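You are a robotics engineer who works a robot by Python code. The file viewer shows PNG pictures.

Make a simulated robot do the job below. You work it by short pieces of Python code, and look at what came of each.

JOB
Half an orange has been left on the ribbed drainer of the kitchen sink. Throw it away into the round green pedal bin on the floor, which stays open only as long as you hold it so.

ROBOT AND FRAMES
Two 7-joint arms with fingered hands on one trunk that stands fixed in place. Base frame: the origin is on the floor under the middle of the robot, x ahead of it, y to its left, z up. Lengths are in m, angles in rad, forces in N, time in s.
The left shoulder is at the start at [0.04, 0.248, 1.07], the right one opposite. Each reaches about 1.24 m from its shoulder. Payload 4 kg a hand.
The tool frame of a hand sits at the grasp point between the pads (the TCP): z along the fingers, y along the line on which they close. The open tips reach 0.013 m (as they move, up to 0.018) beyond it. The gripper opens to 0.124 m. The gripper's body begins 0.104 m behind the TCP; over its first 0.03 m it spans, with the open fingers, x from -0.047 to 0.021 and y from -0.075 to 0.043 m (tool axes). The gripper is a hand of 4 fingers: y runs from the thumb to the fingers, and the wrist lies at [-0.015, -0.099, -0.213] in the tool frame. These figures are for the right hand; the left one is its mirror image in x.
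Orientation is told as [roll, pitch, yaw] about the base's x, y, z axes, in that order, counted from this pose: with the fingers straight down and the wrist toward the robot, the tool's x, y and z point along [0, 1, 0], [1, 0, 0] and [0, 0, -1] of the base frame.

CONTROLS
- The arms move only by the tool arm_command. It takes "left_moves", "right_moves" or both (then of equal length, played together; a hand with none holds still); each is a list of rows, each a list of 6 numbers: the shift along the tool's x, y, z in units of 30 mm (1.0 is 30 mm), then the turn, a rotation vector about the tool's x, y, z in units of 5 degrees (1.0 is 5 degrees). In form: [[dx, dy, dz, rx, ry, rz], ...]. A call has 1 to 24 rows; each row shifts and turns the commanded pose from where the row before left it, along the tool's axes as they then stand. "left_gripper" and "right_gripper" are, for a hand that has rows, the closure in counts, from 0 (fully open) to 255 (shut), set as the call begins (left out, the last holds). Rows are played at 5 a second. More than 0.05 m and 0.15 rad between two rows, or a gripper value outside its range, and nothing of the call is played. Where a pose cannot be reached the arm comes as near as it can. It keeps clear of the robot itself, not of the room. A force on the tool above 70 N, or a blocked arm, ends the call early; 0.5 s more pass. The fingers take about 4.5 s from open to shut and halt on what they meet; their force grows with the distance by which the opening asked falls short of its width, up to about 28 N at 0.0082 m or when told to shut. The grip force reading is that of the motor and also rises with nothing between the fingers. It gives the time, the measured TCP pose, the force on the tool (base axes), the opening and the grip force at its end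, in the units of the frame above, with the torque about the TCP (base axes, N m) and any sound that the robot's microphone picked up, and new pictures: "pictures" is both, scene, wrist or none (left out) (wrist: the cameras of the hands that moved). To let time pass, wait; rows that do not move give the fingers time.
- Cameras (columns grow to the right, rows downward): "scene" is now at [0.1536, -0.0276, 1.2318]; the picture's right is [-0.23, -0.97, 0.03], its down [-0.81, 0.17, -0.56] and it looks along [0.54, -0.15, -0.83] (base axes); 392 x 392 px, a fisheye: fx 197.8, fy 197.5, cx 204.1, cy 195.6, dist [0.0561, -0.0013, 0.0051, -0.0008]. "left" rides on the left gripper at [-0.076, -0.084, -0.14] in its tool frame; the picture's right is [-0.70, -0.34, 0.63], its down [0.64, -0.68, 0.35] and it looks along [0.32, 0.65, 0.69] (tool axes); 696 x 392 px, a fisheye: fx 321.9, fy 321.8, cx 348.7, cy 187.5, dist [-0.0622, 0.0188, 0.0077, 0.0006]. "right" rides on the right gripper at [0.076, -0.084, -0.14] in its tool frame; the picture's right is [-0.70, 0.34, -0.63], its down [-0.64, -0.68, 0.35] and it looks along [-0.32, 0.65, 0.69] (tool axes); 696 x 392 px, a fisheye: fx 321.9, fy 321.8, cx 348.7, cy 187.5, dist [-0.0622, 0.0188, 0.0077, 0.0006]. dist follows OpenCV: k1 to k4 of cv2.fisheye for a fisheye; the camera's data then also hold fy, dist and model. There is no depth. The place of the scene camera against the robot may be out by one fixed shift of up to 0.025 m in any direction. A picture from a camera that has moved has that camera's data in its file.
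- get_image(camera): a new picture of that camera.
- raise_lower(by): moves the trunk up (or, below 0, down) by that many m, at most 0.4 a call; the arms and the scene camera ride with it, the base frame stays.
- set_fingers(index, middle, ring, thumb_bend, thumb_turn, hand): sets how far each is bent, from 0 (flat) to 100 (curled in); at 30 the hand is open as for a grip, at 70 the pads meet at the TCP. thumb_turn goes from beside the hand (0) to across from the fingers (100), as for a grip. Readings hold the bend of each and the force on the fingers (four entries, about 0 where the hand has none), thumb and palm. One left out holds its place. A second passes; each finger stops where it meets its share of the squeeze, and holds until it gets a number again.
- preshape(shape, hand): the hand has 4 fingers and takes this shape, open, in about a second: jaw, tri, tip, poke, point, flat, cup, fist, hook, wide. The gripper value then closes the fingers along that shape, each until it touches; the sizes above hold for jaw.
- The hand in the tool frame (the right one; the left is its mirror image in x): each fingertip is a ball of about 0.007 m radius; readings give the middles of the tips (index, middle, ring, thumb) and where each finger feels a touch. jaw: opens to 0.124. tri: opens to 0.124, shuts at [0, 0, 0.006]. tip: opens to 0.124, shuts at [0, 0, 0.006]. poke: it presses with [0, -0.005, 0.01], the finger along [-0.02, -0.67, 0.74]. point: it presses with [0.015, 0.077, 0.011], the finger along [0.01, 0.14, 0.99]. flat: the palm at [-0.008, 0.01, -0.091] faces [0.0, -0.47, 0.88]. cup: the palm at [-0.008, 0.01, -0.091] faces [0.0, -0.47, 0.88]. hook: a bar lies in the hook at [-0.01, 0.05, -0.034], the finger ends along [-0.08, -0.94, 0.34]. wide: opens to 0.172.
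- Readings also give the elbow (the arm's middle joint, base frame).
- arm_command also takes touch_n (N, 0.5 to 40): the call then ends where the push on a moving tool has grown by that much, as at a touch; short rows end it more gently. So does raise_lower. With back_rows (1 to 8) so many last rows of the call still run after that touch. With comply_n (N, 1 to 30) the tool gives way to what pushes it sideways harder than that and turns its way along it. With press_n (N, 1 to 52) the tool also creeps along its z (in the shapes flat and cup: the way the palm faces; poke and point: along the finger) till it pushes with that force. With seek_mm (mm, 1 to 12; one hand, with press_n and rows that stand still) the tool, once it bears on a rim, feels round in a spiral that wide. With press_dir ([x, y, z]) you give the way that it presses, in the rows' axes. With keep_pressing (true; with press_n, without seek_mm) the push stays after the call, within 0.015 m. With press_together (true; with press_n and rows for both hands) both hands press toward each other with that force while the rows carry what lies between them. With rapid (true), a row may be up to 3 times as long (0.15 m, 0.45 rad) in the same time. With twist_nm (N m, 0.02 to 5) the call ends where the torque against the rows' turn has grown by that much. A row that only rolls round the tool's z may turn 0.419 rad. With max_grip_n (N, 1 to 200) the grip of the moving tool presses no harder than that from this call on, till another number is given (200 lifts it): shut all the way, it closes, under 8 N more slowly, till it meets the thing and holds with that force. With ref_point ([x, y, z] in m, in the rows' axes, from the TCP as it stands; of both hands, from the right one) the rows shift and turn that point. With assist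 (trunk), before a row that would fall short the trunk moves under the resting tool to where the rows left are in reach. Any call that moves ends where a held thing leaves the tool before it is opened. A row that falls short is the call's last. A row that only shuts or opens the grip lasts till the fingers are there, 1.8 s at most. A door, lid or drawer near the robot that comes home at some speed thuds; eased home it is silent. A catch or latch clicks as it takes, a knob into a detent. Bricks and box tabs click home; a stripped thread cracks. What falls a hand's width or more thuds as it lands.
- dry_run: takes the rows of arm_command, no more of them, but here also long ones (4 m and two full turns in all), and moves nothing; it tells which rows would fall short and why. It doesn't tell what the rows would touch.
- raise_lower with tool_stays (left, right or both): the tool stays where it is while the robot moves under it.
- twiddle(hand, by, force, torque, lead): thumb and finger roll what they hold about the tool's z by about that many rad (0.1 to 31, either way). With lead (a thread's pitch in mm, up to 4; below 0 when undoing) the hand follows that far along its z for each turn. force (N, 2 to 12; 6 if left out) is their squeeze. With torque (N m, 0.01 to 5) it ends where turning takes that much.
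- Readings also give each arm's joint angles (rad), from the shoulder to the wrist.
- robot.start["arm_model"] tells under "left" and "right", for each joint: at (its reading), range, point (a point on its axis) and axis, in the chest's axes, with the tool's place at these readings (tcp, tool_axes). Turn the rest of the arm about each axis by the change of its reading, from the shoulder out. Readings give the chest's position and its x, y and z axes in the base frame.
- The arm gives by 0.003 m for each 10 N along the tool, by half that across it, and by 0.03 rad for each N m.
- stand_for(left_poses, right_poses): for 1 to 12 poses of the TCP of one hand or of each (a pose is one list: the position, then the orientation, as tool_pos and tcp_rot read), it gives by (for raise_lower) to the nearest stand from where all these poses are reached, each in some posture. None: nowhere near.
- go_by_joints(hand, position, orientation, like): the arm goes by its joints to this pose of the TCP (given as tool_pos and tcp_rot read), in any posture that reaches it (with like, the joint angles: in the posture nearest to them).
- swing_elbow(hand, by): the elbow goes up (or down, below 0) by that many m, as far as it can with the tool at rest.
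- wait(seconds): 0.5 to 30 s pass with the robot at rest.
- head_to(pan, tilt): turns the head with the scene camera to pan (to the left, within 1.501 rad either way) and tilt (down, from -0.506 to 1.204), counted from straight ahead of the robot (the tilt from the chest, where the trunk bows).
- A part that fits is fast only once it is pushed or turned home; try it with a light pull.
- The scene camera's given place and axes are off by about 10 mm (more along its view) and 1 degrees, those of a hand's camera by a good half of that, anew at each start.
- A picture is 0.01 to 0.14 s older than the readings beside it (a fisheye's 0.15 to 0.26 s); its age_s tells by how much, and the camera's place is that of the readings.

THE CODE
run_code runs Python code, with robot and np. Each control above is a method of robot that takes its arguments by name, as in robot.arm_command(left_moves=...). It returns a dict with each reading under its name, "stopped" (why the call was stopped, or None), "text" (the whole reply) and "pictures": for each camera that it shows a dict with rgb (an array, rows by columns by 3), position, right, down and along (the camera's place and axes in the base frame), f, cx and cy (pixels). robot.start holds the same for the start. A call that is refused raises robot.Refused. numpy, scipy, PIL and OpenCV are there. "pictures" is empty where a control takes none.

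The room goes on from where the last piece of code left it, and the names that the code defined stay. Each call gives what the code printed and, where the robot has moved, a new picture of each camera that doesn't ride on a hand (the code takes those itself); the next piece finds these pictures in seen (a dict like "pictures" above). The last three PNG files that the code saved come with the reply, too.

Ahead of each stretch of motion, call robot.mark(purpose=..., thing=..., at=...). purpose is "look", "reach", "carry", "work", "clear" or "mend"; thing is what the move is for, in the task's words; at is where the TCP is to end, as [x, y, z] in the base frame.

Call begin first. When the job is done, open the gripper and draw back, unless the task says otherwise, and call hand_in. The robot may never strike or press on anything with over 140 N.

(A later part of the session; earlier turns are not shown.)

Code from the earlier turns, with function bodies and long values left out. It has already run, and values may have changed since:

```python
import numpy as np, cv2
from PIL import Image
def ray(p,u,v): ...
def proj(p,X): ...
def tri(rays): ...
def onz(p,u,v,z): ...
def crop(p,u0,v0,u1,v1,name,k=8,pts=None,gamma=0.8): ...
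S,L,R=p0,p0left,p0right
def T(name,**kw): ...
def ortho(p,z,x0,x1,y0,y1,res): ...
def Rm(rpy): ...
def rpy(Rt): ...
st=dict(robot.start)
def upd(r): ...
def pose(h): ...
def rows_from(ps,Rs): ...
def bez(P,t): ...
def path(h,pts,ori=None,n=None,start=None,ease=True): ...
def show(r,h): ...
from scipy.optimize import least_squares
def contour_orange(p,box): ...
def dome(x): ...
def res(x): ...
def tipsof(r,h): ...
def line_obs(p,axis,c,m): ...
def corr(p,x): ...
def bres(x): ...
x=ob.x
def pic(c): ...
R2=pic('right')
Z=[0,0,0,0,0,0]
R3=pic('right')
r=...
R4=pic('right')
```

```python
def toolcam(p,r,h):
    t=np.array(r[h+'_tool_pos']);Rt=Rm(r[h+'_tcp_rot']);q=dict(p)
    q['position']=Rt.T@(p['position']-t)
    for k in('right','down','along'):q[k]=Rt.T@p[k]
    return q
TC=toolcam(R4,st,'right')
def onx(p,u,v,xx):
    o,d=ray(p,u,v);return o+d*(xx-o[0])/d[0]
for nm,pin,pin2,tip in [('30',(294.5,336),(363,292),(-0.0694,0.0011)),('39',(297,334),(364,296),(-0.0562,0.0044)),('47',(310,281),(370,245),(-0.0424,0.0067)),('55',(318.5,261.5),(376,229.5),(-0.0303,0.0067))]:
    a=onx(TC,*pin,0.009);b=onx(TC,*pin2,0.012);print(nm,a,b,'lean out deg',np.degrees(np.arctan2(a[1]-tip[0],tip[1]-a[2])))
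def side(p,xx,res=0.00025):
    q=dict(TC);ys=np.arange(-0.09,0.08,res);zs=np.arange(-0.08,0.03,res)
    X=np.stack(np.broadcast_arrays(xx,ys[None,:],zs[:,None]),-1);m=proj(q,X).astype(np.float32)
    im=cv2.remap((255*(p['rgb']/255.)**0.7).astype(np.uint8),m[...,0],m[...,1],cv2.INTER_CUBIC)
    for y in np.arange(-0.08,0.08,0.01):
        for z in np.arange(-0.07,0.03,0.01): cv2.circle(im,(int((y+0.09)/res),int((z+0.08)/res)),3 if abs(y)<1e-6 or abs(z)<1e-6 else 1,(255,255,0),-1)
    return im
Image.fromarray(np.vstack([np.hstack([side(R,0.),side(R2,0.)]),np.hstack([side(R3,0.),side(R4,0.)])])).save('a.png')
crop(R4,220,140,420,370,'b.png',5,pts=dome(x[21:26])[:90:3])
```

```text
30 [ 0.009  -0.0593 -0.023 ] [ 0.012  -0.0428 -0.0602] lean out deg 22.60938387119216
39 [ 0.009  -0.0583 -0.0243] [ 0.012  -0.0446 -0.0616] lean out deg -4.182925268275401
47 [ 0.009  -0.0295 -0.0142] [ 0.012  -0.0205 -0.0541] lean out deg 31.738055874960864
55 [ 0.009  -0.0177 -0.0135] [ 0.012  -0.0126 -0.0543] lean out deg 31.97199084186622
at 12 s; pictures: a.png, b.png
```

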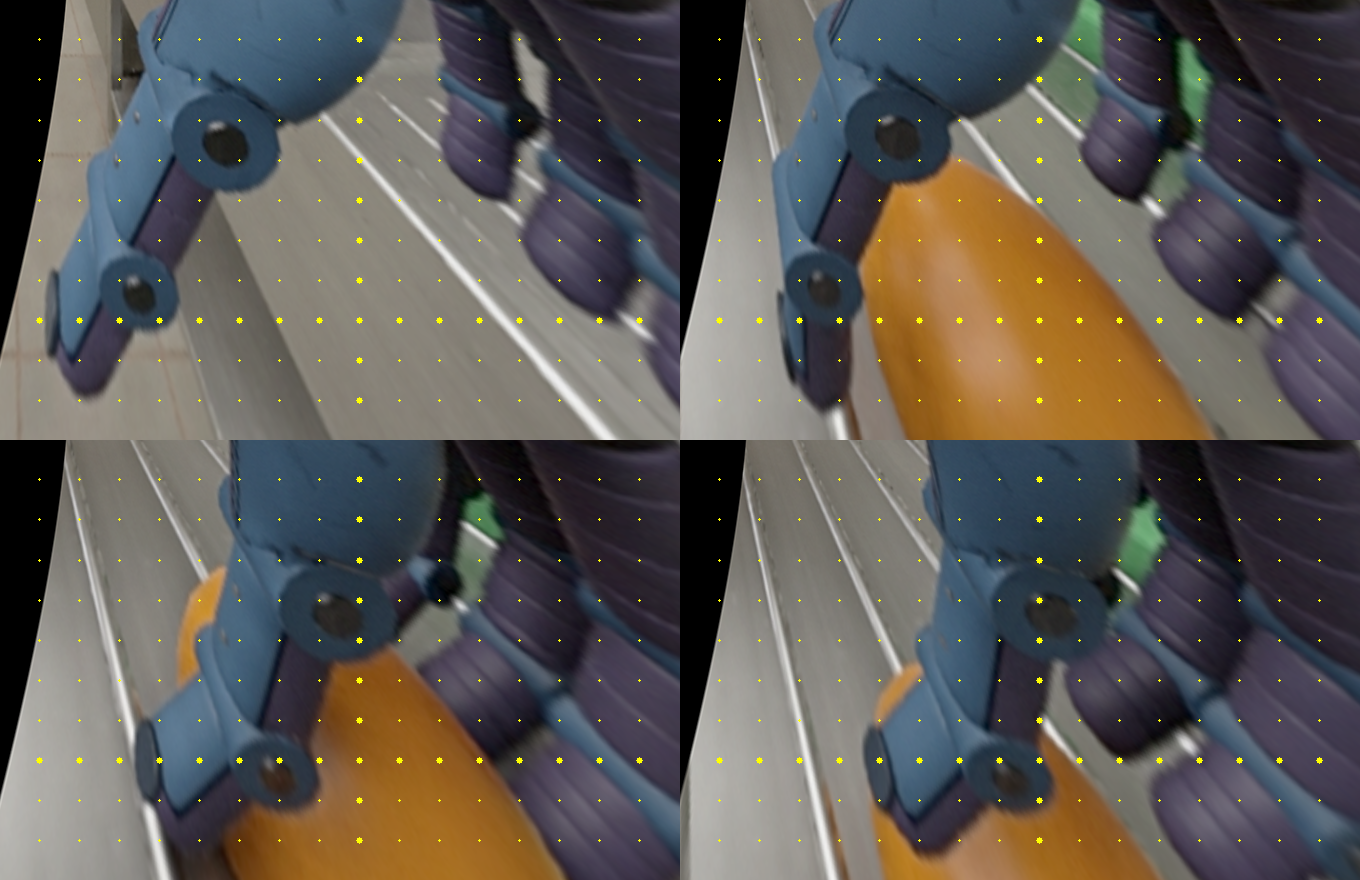

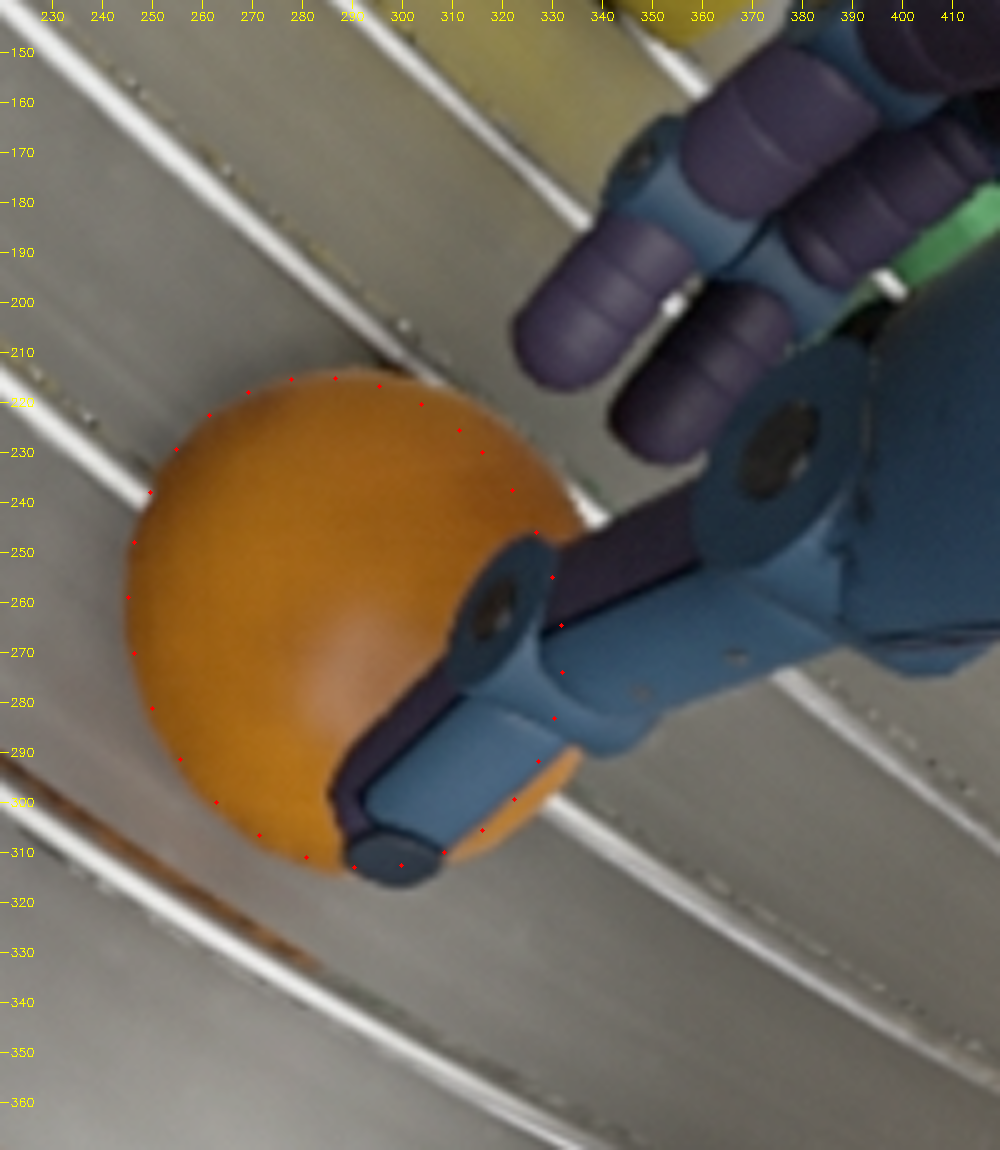

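```python
robot.mark(purpose='mend',thing='half an orange',at=[1.008,-0.486,0.9085])
r=robot.arm_command(right_moves=[Z],right_gripper=60);upd(r);print(r['right_finger_gap'],r['right_bend'])
r=robot.arm_command(right_moves=path('right',[[1.004,-0.486,0.925],[1.008,-0.486,0.9085]],[0,0,0],n=9),touch_n=2.0)
show(r,'right');print(r.get('right_touch'))
R5=pic('right')
crop(R5,220,140,420,370,'a.png',5,pts=dome(x[21:26])[:90:3])
```

```text
0.0931 [40.0, 40.0, 40.0, 38.0, 99.0]
t 16.6 stopped None
  right tool_pos [1.0081, -0.4859, 0.9107]
  right tcp_rot [0.001, 0.0, -0.001]
  right ft_force [-0.2, -0.2, 0.5]
  right torque [0.02, -0.02, 0.02]
  right finger_gap 0.0961
  right grip_force 0.0
  right bend [40.0, 40.0, 40.0, 39.0, 99.0]
  right finger forces [0.0, 0.0, 0.0, 0.0, 0.0, 0.1]
  right fingertips [[0.0074, 0.0537, 0.0048], [-0.0087, 0.0538, 0.0051], [-0.0244, 0.0556, -0.0009], [0.0, -0.0569, 0.0036]]
  right joint angles [-0.967, 2.48, 0.731, 1.061, 2.004, -0.675, 0.26]
  right elbow [0.4337, -0.5478, 1.2359]
  right joints allow a turn about the tool's z of [1.047, -0.873]
  trunk travel left (down, up) [-0.232, 0.245]
  chest position [0.0063, -0.0024, 1.0735]
  chest axes [[0.9885, 0.0002, -0.1513], [0.0, 1.0, 0.0016], [0.1513, -0.0016, 0.9885]]
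  head pan, tilt [-0.23, 0.833]
None
at 17 s; pictures: scene, a.png
```

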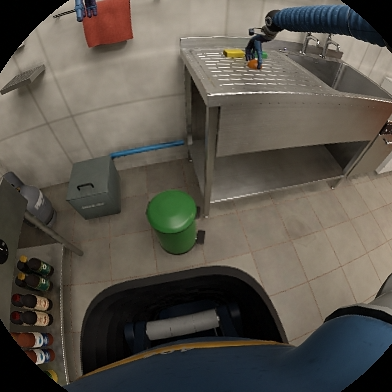

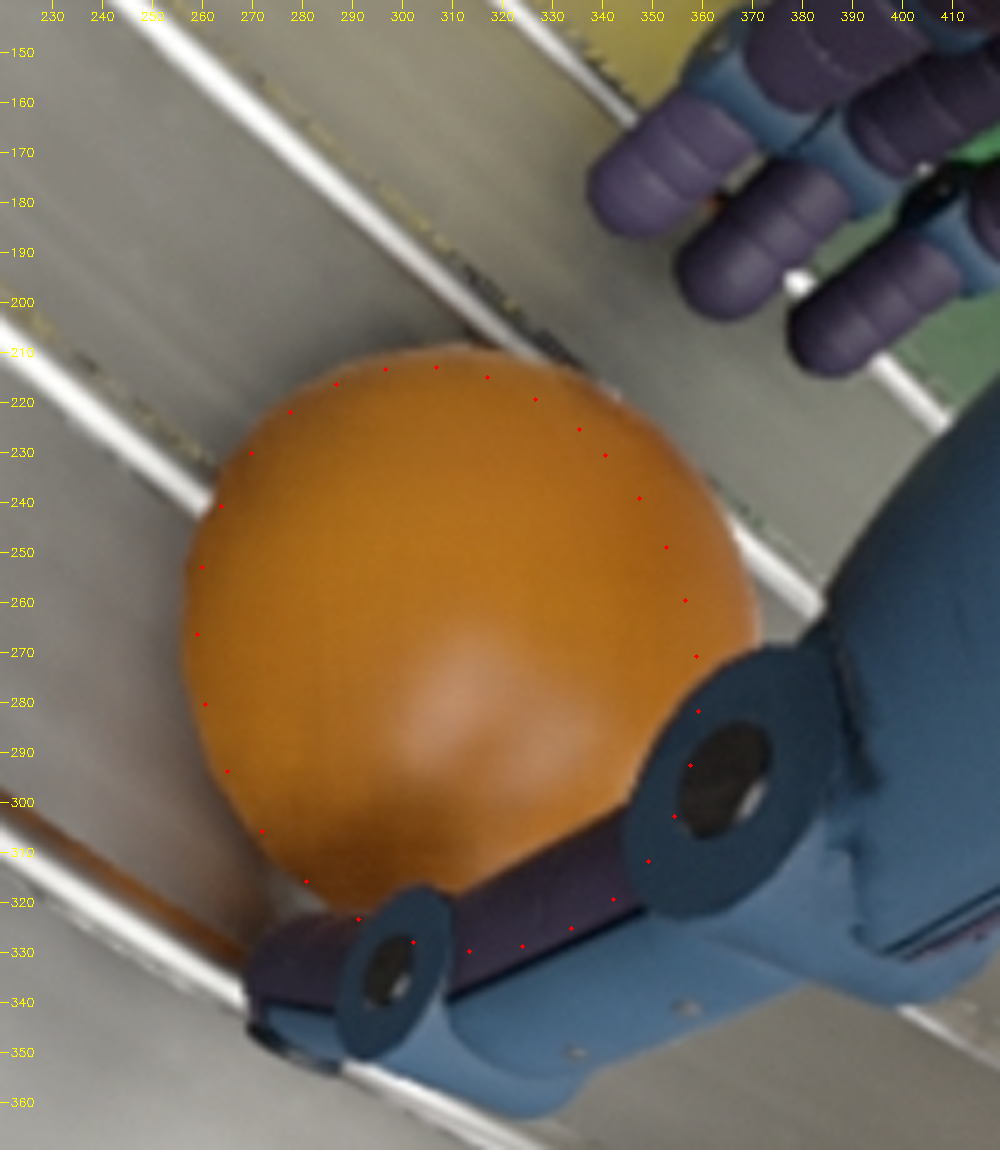

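```python
r=robot.arm_command(right_moves=[[0,0.002/0.03,0.002/0.03,0,0,0]]);upd(r);print(r['right_tool_pos'],r['right_finger forces'])
r=robot.set_fingers(index=64,middle=64,ring=64,hand='right')
show(r,'right');print(r.get('right_touch'))
R5=pic('right')
crop(R5,220,140,420,370,'a.png',5,pts=dome(x[21:26])[:90:3])
```

```text
[1.0107, -0.4867, 0.9074] [0.1, 1.3, 0.0, 0.0, 0.1, 0.1]
t 18.6 stopped None
  right tool_pos [1.0108, -0.487, 0.9079]
  right tcp_rot [0.004, -0.005, -0.001]
  right ft_force [-0.1, -0.7, 3.2]
  right torque [0.04, -0.09, -0.02]
  right finger_gap 0.0829
  right grip_force 1.1
  right bend [48.0, 44.0, 51.0, 42.0, 99.0]
  right finger forces [2.3, 0.0, 0.0, 0.0, 0.6, 0.1]
  right fingertips [[0.013, 0.041, 0.0056], [-0.01, 0.0471, 0.0046], [-0.0259, 0.037, 0.0013], [0.0, -0.0569, 0.0036]]
  right joint angles [-0.972, 2.482, 0.733, 1.054, 2.005, -0.67, 0.258]
  right elbow [0.4331, -0.5489, 1.2333]
  trunk travel left (down, up) [-0.232, 0.245]
  chest position [0.006, -0.0023, 1.0736]
  chest axes [[0.9886, 0.0002, -0.1509], [0.0, 1.0, 0.0015], [0.1509, -0.0015, 0.9886]]
  head pan, tilt [-0.23, 0.833]
[[0.0097, 0.0428, 0.0127], None, None, [0.0002, -0.042, -0.0038]]
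at 19 s; pictures: scene, a.png
```

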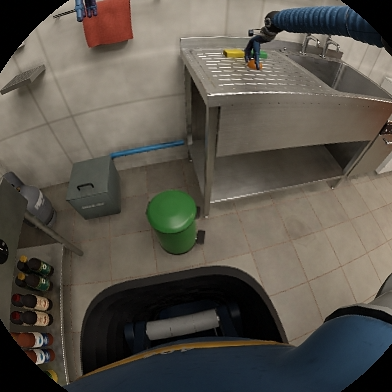

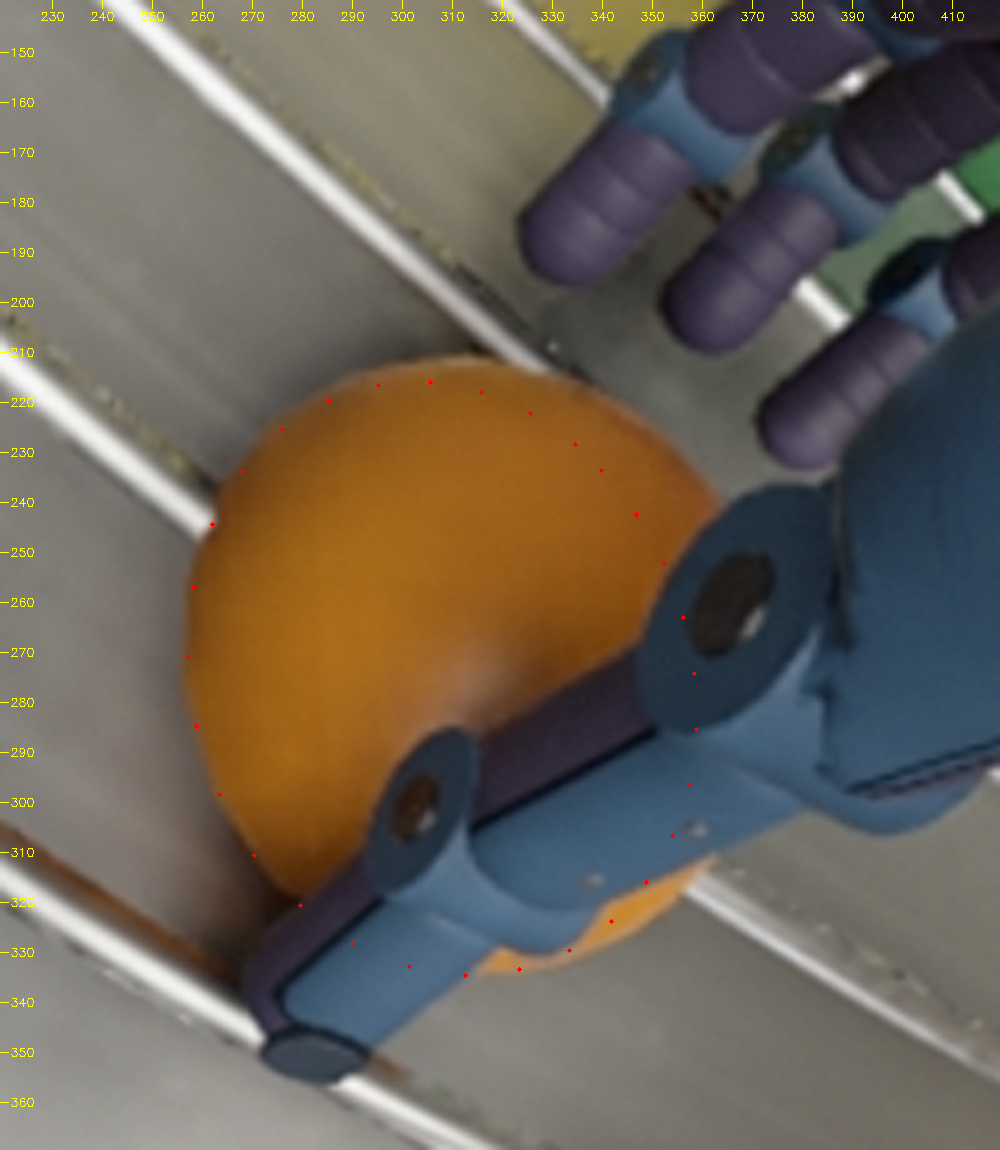

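```python
r=robot.arm_command(right_moves=[[0,0,-0.0017/0.03,0,0,0]]);upd(r);print(r['right_tool_pos'],r['right_finger forces'],r['right_bend'])
r=robot.set_fingers(thumb_bend=38,hand='right')
show(r,'right');print(r.get('right_touch'))
R5=pic('right')
crop(R5,220,140,420,370,'a.png',5,pts=dome(x[21:26])[:90:3])
```

```text
[1.0107, -0.487, 0.9089] [0.0, 0.1, 0.0, 0.1, 0.1, 0.0] [49.0, 44.0, 56.0, 42.0, 99.0]
t 20.6 stopped None
  right tool_pos [1.0107, -0.487, 0.9091]
  right tcp_rot [0.002, -0.003, 0.001]
  right ft_force [-0.4, 0.0, -0.6]
  right torque [0.0, -0.02, 0.03]
  right finger_gap 0.0828
  right grip_force 0.1
  right bend [51.0, 44.0, 64.0, 32.0, 99.0]
  right finger forces [0.0, 0.0, 0.1, 0.0, 0.0, 0.0]
  right fingertips [[0.0141, 0.0351, 0.0064], [-0.01, 0.0471, 0.0046], [-0.0263, 0.0172, 0.0], [0.0003, -0.0608, 0.0037]]
  right joint angles [-0.972, 2.484, 0.737, 1.052, 2.007, -0.675, 0.255]
  right elbow [0.4331, -0.5489, 1.2333]
  trunk travel left (down, up) [-0.232, 0.245]
  chest position [0.0063, -0.0024, 1.0736]
  chest axes [[0.9885, 0.0002, -0.1512], [0.0, 1.0, 0.0016], [0.1512, -0.0016, 0.9885]]
  head pan, tilt [-0.23, 0.833]
None
at 21 s; pictures: scene, a.png
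```

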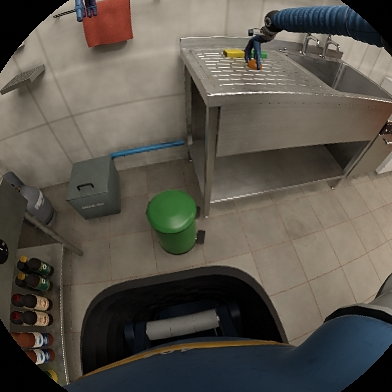

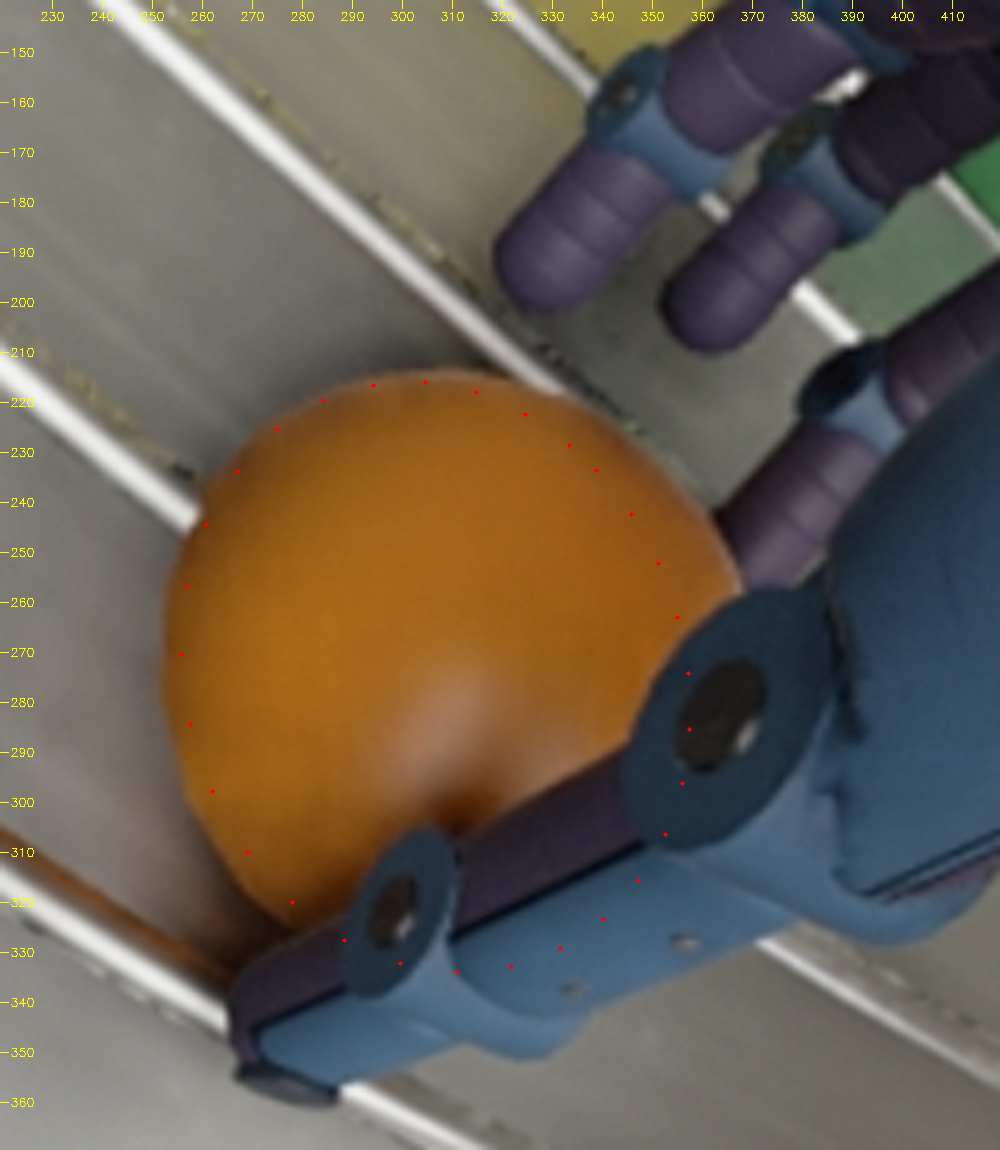

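```python
r=robot.set_fingers(index=66,middle=66,thumb_bend=39.3,hand='right')
show(r,'right');print(r.get('right_touch'))
R5=pic('right')
crop(R5,220,140,420,370,'a.png',5,pts=dome(x[21:26])[:90:3])
```

```text
t 21.9 stopped None
  right tool_pos [1.0106, -0.4861, 0.911]
  right tcp_rot [0.002, -0.006, -0.001]
  right ft_force [2.1, 0.4, 3.7]
  right torque [-0.05, -0.15, 0.04]
  right finger_gap 0.0753
  right grip_force 2.5
  right bend [59.0, 48.0, 64.0, 32.0, 99.0]
  right finger forces [0.1, 4.2, 0.1, 0.1, 0.0, 0.1]
  right fingertips [[0.0095, 0.023, 0.0067], [-0.0079, 0.04, 0.0086], [-0.025, 0.0171, -0.001], [-0.0008, -0.0671, 0.0026]]
  right joint angles [-0.97, 2.484, 0.735, 1.052, 2.004, -0.67, 0.257]
  right elbow [0.4355, -0.5464, 1.2326]
  trunk travel left (down, up) [-0.232, 0.245]
  chest position [0.0059, -0.0022, 1.0736]
  chest axes [[0.9886, 0.0002, -0.1508], [0.0, 1.0, 0.0013], [0.1508, -0.0013, 0.9886]]
  head pan, tilt [-0.23, 0.833]
[None, [-0.0122, 0.0392, 0.0158], None, None]
at 22 s; pictures: scene, a.png
```

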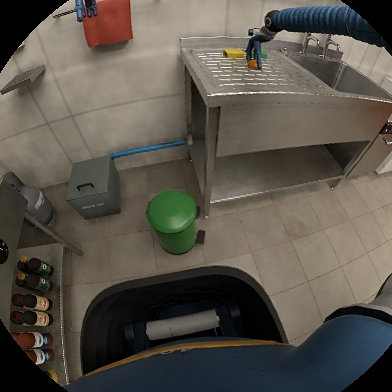

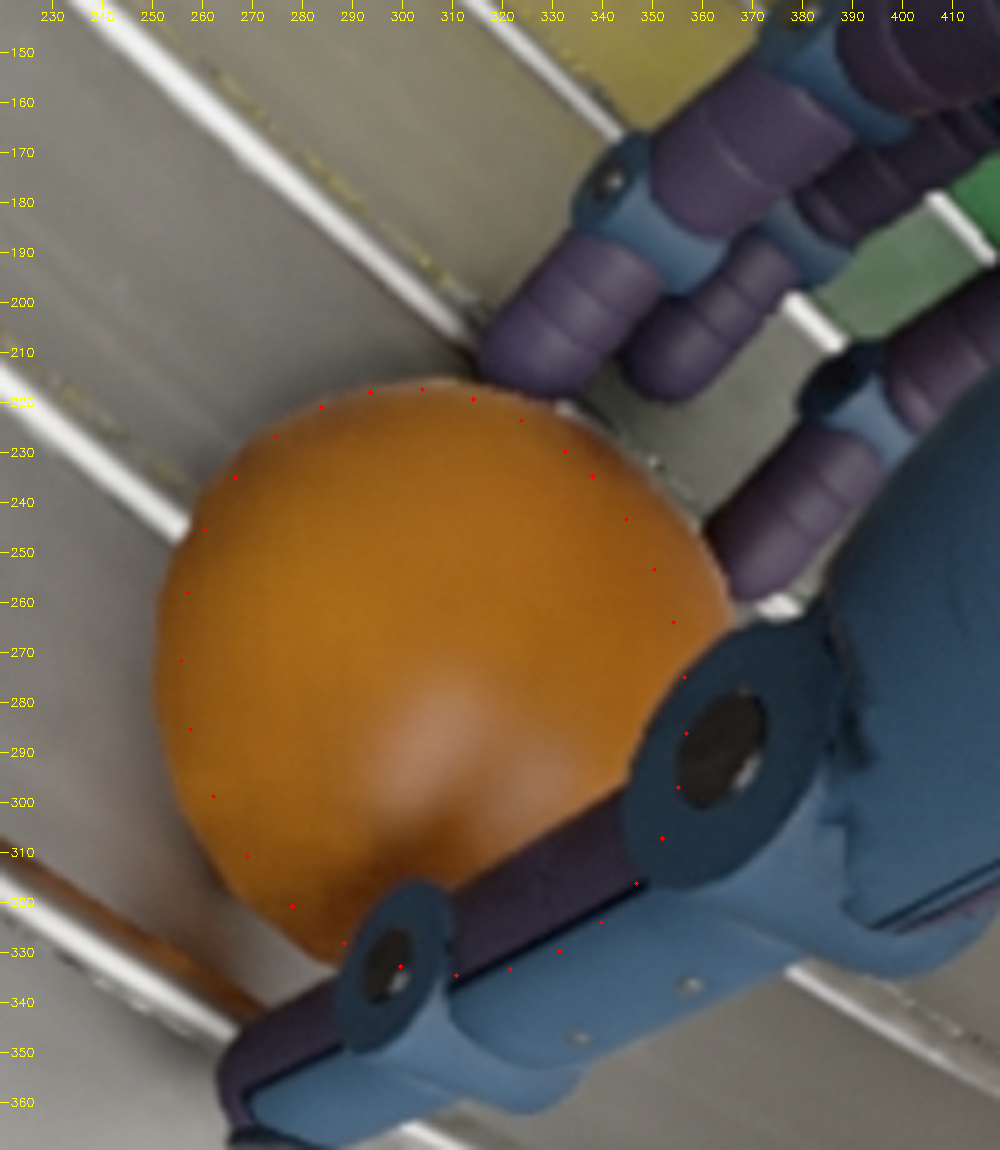

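```python
r=robot.wait(seconds=0.5)
show(r,'right');print(r.get('right_touch'))
R5=pic('right')
crop(R5,220,140,420,380,'a.png',4,pts=dome(x[21:26])[:90:3])
```

```text
t 22.9 stopped None
  right tool_pos [1.0107, -0.4861, 0.911]
  right tcp_rot [0.002, -0.008, -0.001]
  right ft_force [2.1, 0.0, 4.9]
  right torque [-0.08, -0.17, 0.02]
  right finger_gap 0.0686
  right grip_force 2.1
  right bend [66.0, 48.0, 64.0, 30.0, 99.0]
  right finger forces [0.2, 4.0, 0.1, 0.0, 0.1, 0.0]
  right fingertips [[0.008, 0.0136, 0.0051], [-0.0079, 0.04, 0.0086], [-0.025, 0.0171, -0.001], [-0.0026, -0.0702, 0.0004]]
  right joint angles [-0.97, 2.484, 0.735, 1.054, 2.004, -0.67, 0.257]
  right elbow [0.4355, -0.5464, 1.2326]
  trunk travel left (down, up) [-0.232, 0.245]
  chest position [0.0059, -0.0022, 1.0736]
  chest axes [[0.9886, 0.0002, -0.1509], [0.0, 1.0, 0.0013], [0.1509, -0.0013, 0.9886]]
  head pan, tilt [-0.23, 0.833]
[None, [-0.0119, 0.0397, 0.0164], None, None]
at 23 s; pictures: scene, a.png
```

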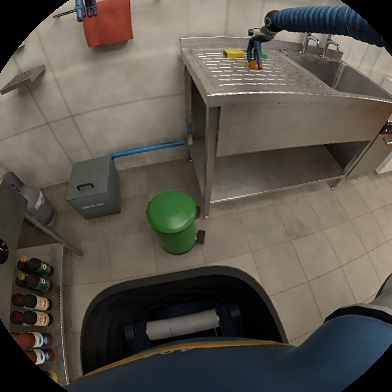

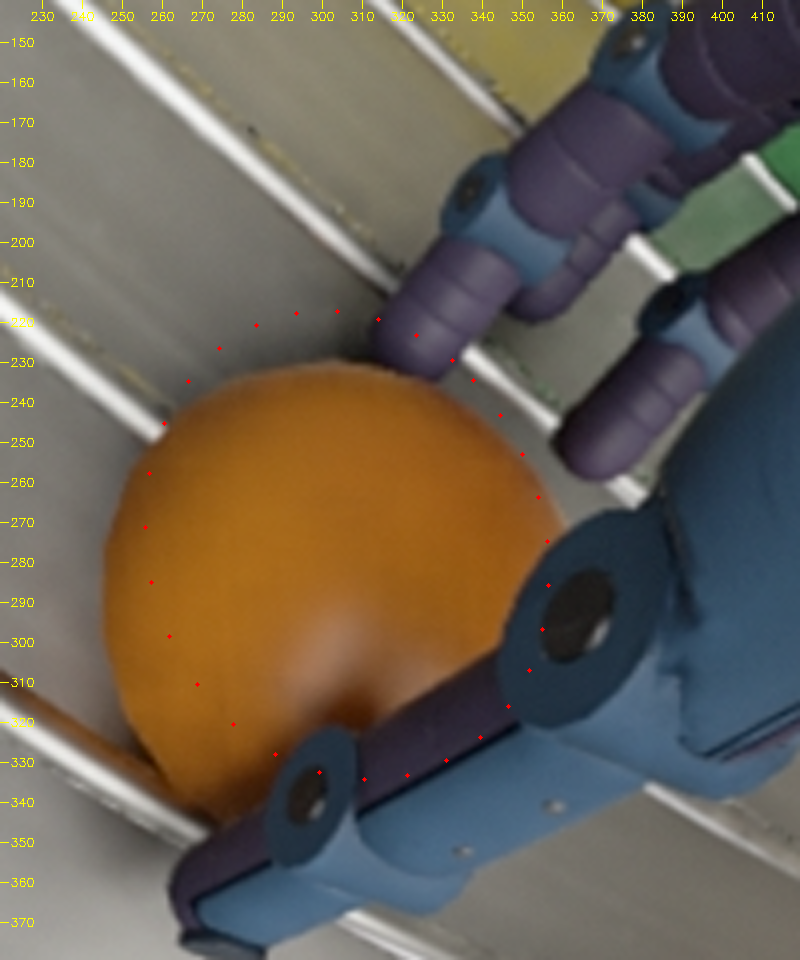

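```python
def fit_orange(p,box,sel,x0):
    c=contour_orange(p,box)
    ang=np.radians(np.arange(sel[0],sel[1],10));D=np.stack([np.cos(ang),np.sin(ang)])
    f=lambda v:(proj(p,dome([v[0],v[1],0.8962,0.0352,0.036]))@D).max(0)-(c@D).max(0)
    o=least_squares(f,x0);return o.x,np.abs(o.fun).mean()
oc,e=fit_orange(R5,(235,220,375,355),(150,320),[0.99,-0.488]);print(oc,e)
p,Rt=pose('right');print(Rt.T@(np.r_[oc,0.896]-p))
for nm,pin,pin2,tip in [('hold',(303,301),(366,260.5),(-0.0569,0.0036)),('38',(298.5,321.5),(363,282.5),(-0.0608,0.0037)),('39.3a',(297,332),(363,290),(-0.0671,0.0026)),('39.3b',(295.5,338),(364,293),(-0.0702,0.0004))]:
    a=onx(TC,*pin,0.009);b=onx(TC,*pin2,0.012);print(nm,a,b,'lean out deg',np.degrees(np.arctan2(a[1]-tip[0],tip[1]-a[2])))
```

```text
[ 0.9813 -0.4866] 3.690952439480958
[-0.0005 -0.0295  0.0148]
hold [ 0.009  -0.041  -0.0164] [ 0.012  -0.0282 -0.0552] lean out deg 38.449791702771485
38 [ 0.009  -0.052  -0.0208] [ 0.012  -0.0386 -0.0583] lean out deg 19.652738683093983
39.3a [ 0.009  -0.0573 -0.0236] [ 0.012  -0.0419 -0.0598] lean out deg 20.480256568678087
39.3b [ 0.009  -0.0603 -0.0246] [ 0.012  -0.0433 -0.061 ] lean out deg 21.702847921269473
at 23 s; pictures: none, as the robot has not moved
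```

```python
r=robot.set_fingers(middle=45,hand='right');print(r['right_bend'],r['right_finger forces'],r['right_fingertips'],r['right_tool_pos'])
r=robot.arm_command(right_moves=[[0,0,0,-0.36,0,0]]*2);upd(r);print(r['right_bend'],r['right_finger forces'],r['right_tool_pos'],r['right_tcp_rot']);print(tipsof(r,'right'))
if max(r['right_finger forces'])<0.6:
    r=robot.set_fingers(middle=66,hand='right')
show(r,'right');print(r.get('right_touch'))
R5=pic('right')
crop(R5,220,140,420,380,'a.png',4)
```

```text
[66.0, 45.0, 64.0, 32.0, 99.0] [0.0, 4.2, 0.1, 0.0, 0.0, 0.0] [[0.0077, 0.0136, 0.0052], [-0.007, 0.0442, 0.0076], [-0.025, 0.0171, -0.001], [-0.002, -0.0689, 0.0012]] [1.0107, -0.4859, 0.9113]
[66.0, 46.0, 64.0, 31.0, 99.0] [0.1, 1.7, 0.1, 0.0, 0.1, 0.0] [1.0117, -0.4869, 0.9099] [0.004, -0.069, 0.0]
[[ 1.0256 -0.4792  0.9057]
 [ 1.0539 -0.4946  0.9034]
 [ 1.0287 -0.5119  0.912 ]
 [ 0.9442 -0.4886  0.9034]]
t 25.2 stopped None
  right tool_pos [1.0117, -0.4869, 0.9099]
  right tcp_rot [0.004, -0.069, 0.0]
  right ft_force [-0.1, -0.9, 1.9]
  right torque [0.0, -0.02, -0.03]
  right finger_gap 0.0673
  right grip_force 1.1
  right bend [66.0, 46.0, 64.0, 31.0, 99.0]
  right finger forces [0.1, 1.7, 0.1, 0.0, 0.1, 0.0]
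  right fingertips [[0.0077, 0.0136, 0.0052], [-0.0077, 0.0416, 0.0094], [-0.025, 0.0171, -0.001], [-0.0017, -0.0678, 0.0018]]
  right joint angles [-0.946, 2.466, 0.702, 1.11, 1.951, -0.585, 0.321]
  right elbow [0.4234, -0.5564, 1.2391]
  right joints allow a turn about the tool's z of [1.222, -0.873]
  trunk travel left (down, up) [-0.232, 0.245]
  chest position [0.006, -0.0024, 1.0735]
  chest axes [[0.9885, 0.0004, -0.1509], [-0.0002, 1.0, 0.0016], [0.1509, -0.0015, 0.9885]]
  head pan, tilt [-0.23, 0.833]
[None, [-0.0109, 0.042, 0.0161], None, None]
at 25 s; pictures: scene, a.png
```

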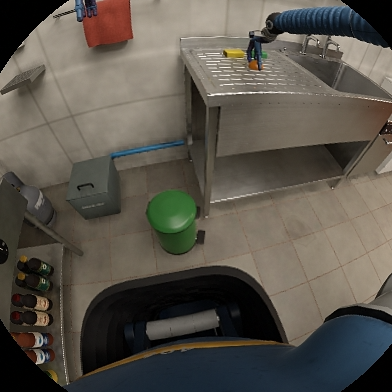

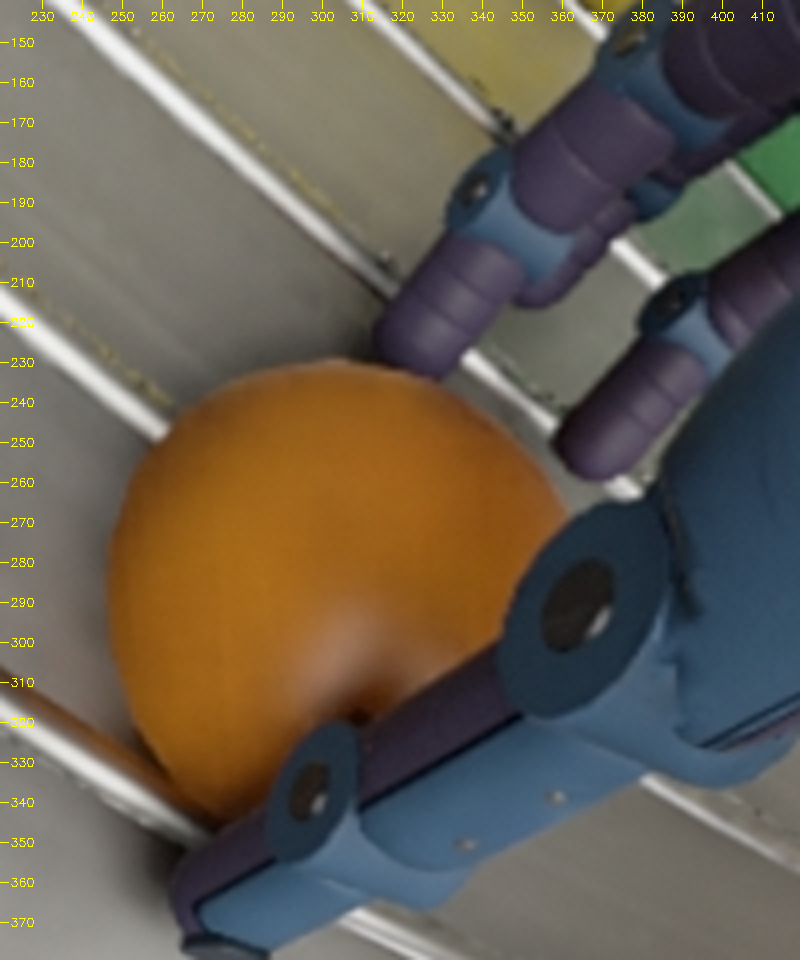

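```python
def brief(r,h='right'):
    upd(r);print('t',r['time_s'],r['stopped'],r[h+'_tool_pos'],r[h+'_tcp_rot'],'F',r[h+'_ft_force'],r.get(h+'_mean force'));print('  bend',r[h+'_bend'],'ff',r[h+'_finger forces'],'gap',r[h+'_finger_gap'],'grip',r[h+'_grip_force']);print('  tips',r[h+'_fingertips'],'touch',r.get(h+'_touch'));print('  tip z',tipsof(r,h)[:,2])
p,Rt=pose('right')
r=robot.arm_command(right_moves=path('right',[p+[0,0,0.005]],None,n=1));brief(r)
r=robot.set_fingers(middle=66,hand='right');brief(r)
R5=pic('right')
crop(R5,220,140,420,380,'a.png',4)
```

```text
t 25.9 None [1.0104, -0.485, 0.9152] [0.003, -0.067, -0.002] F [-1.1, 1.2, -0.4] None
  bend [66.0, 46.0, 64.0, 25.0, 99.0] ff [0.1, 0.0, 0.1, 0.0, 0.0, 0.0] gap 0.0674 grip 0.0
  tips [[0.0077, 0.0136, 0.0052], [-0.0077, 0.0416, 0.0094], [-0.025, 0.0171, -0.001], [-0.0017, -0.0678, 0.0018]] touch None
  tip z [0.9109 0.9086 0.9173 0.9089]
t 27.2 None [1.0106, -0.4851, 0.9148] [0.003, -0.065, -0.002] F [0.2, -0.5, 0.3] [-0.04, -0.05, 0.15]
  bend [66.0, 58.0, 64.0, 32.0, 99.0] ff [0.0, 0.0, 0.0, 0.0, 0.1, 0.0] gap 0.0667 grip 0.2
  tips [[0.0077, 0.0136, 0.0052], [-0.0074, 0.0237, 0.0077], [-0.025, 0.0171, -0.001], [-0.0017, -0.0678, 0.0018]] touch None
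  tip z [0.9105 0.9086 0.9168 0.9086]
at 27 s; pictures: scene, a.png
```

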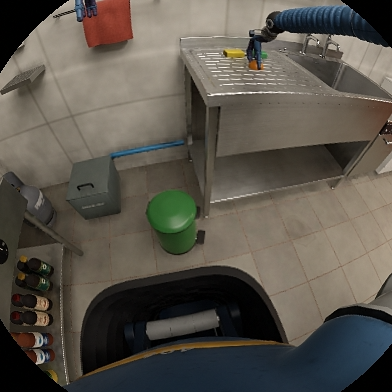

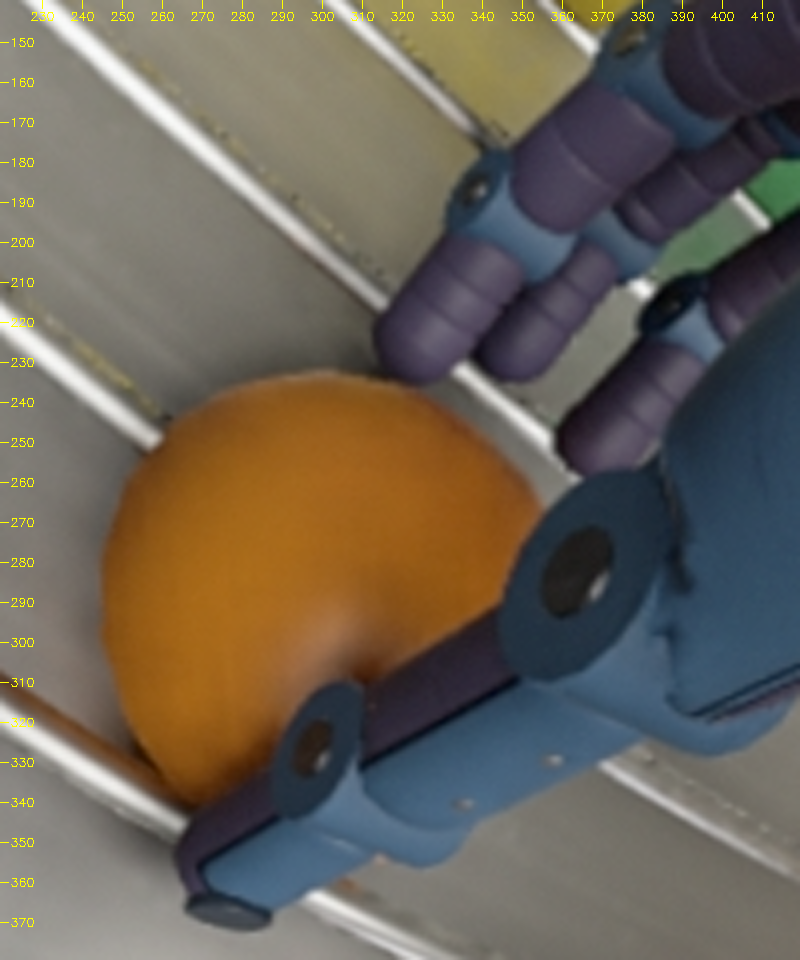

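```python
r=robot.set_fingers(thumb_bend=32,middle=66,hand='right');brief(r)
def level(zt=0.9042):
    tp=np.array(st['right_fingertips']);f=tp[:2][np.argmax(tp[:2,2])];t=tp[3]
    pit=-np.arctan2(f[2]-t[2],f[1]-t[1]);p,Rt=pose('right')
    z=zt-(Rm([0,pit,0])@f)[2];return [p[0],p[1],z],[0,pit,0]
print(level())
R5=pic('right')
crop(R5,220,140,420,380,'a.png',4)
```

```text
t 28.2 None [1.0107, -0.4851, 0.9148] [0.003, -0.065, -0.002] F [0.5, -1.2, 0.0] [0.24, -0.03, 0.11]
  bend [66.0, 66.0, 64.0, 32.0, 99.0] ff [0.0, 0.3, 0.0, 0.0, 0.0, 0.0] gap 0.0681 grip 0.1
  tips [[0.0077, 0.0136, 0.0052], [-0.0096, 0.0134, 0.0047], [-0.025, 0.0171, -0.001], [-0.0004, -0.0684, 0.001]] touch None
  tip z [0.9105 0.911  0.9168 0.9094]
([np.float64(1.0107), np.float64(-0.4851), np.float64(0.9086975190161991)], [0, np.float64(-0.0511747921539987), 0])
at 28 s; pictures: scene, a.png
```

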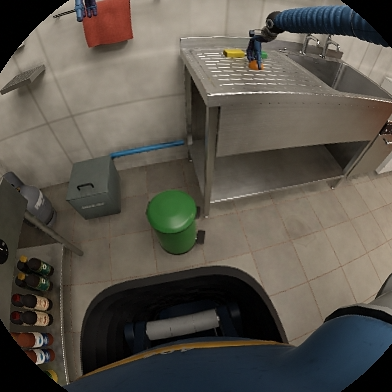

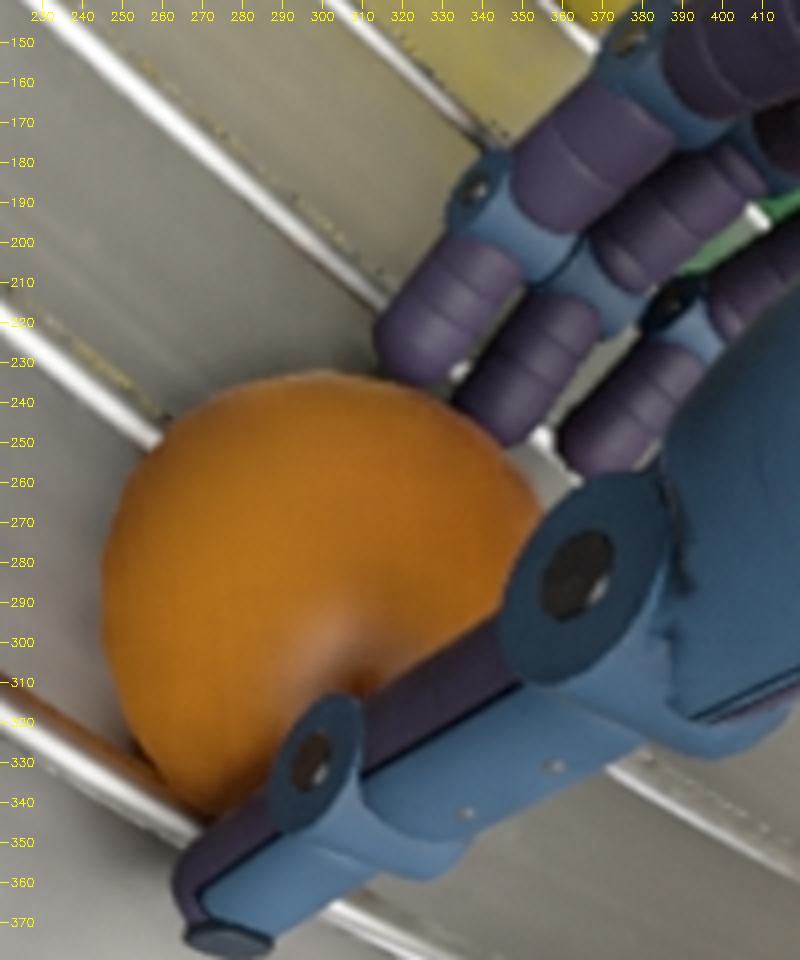

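```python
r=robot.set_fingers(thumb_bend=30,hand='right');brief(r)
pp,oo=level(0.9043)
r=robot.arm_command(right_moves=path('right',[[1.0105,-0.4858,pp[2]]],oo,n=3));brief(r)
R5=pic('right')
crop(R5,220,140,420,380,'a.png',4)
```

```text
t 29.1 None [1.0106, -0.485, 0.9148] [0.003, -0.065, -0.002] F [0.0, 0.6, 0.3] [-0.07, 0.12, -0.04]
  bend [66.0, 66.0, 64.0, 31.0, 99.0] ff [0.0, 0.1, 0.1, 0.0, 0.1, 0.0] gap 0.0678 grip 0.1
  tips [[0.0077, 0.0136, 0.0052], [-0.0096, 0.0134, 0.0047], [-0.025, 0.0171, -0.001], [-0.002, -0.0693, -0.0001]] touch None
  tip z [0.9105 0.911  0.9168 0.9104]
t 30.9 None [1.01, -0.486, 0.9083] [-0.004, -0.061, -0.002] F [-0.2, 0.1, 0.0] None
  bend [66.0, 66.0, 64.0, 32.0, 99.0] ff [0.0, 0.2, 0.0, 0.1, 0.7, 0.1] gap 0.0677 grip 0.9
  tips [[0.0077, 0.0136, 0.0052], [-0.0096, 0.0134, 0.0047], [-0.025, 0.0171, -0.001], [-0.002, -0.0693, -0.0001]] touch [None, None, None, [-0.0014, -0.0613, -0.0013]]
  tip z [0.9039 0.9045 0.9104 0.9042]
at 31 s; pictures: scene, a.png
```

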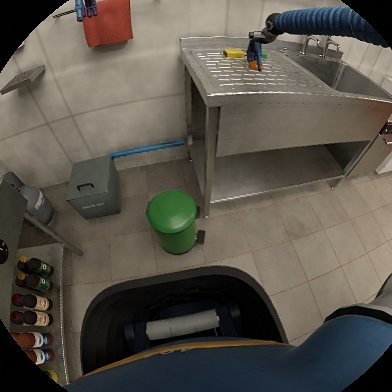

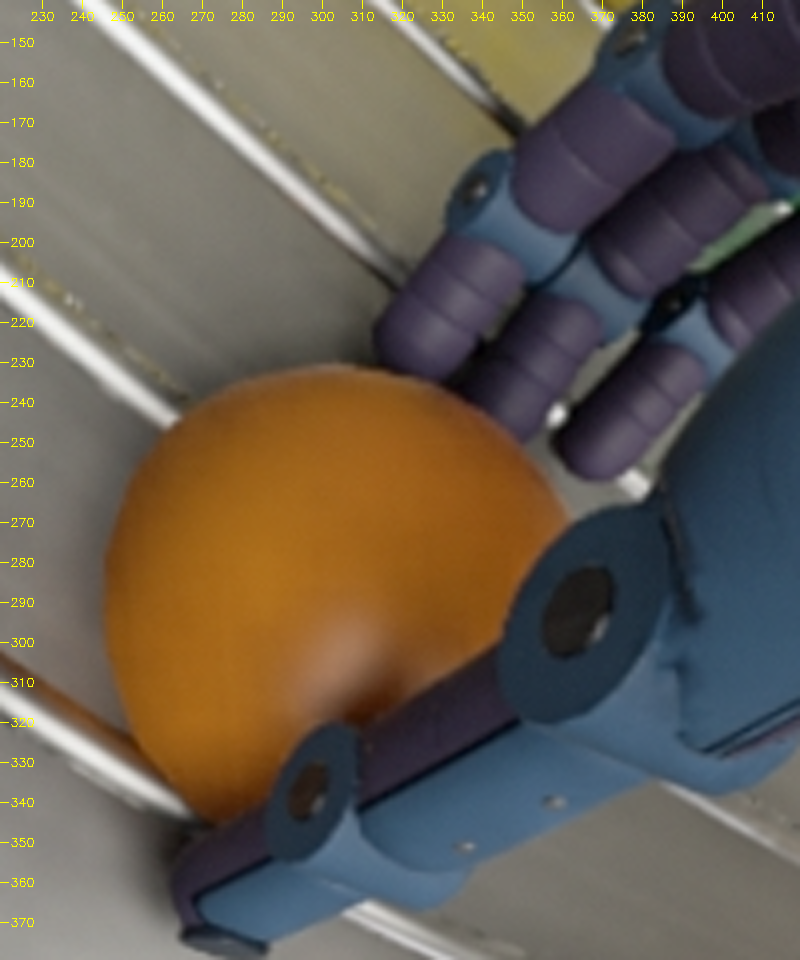

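```python
r=robot.set_fingers(index=73,middle=73,thumb_bend=30,hand='right');brief(r)
R5=pic('right')
crop(R5,220,140,420,380,'a.png',4)
```

```text
t 31.9 None [1.0102, -0.4853, 0.9082] [-0.002, -0.062, -0.002] F [0.4, 0.7, 0.0] [-0.1, -0.1, 0.08]
  bend [72.0, 72.0, 64.0, 29.0, 99.0] ff [1.5, 1.4, 0.1, 0.0, 2.7, 0.0] gap 0.0625 grip 3.4
  tips [[0.0075, 0.0019, 0.0005], [-0.0089, 0.0035, 0.0001], [-0.025, 0.0171, -0.001], [-0.0022, -0.0753, -0.0027]] touch [[0.0046, -0.0027, 0.0003], [-0.0062, -0.0014, 0.0042], None, [-0.0013, -0.0644, -0.0075]]
  tip z [0.9078 0.9083 0.9103 0.9062]
at 32 s; pictures: scene, a.png
```

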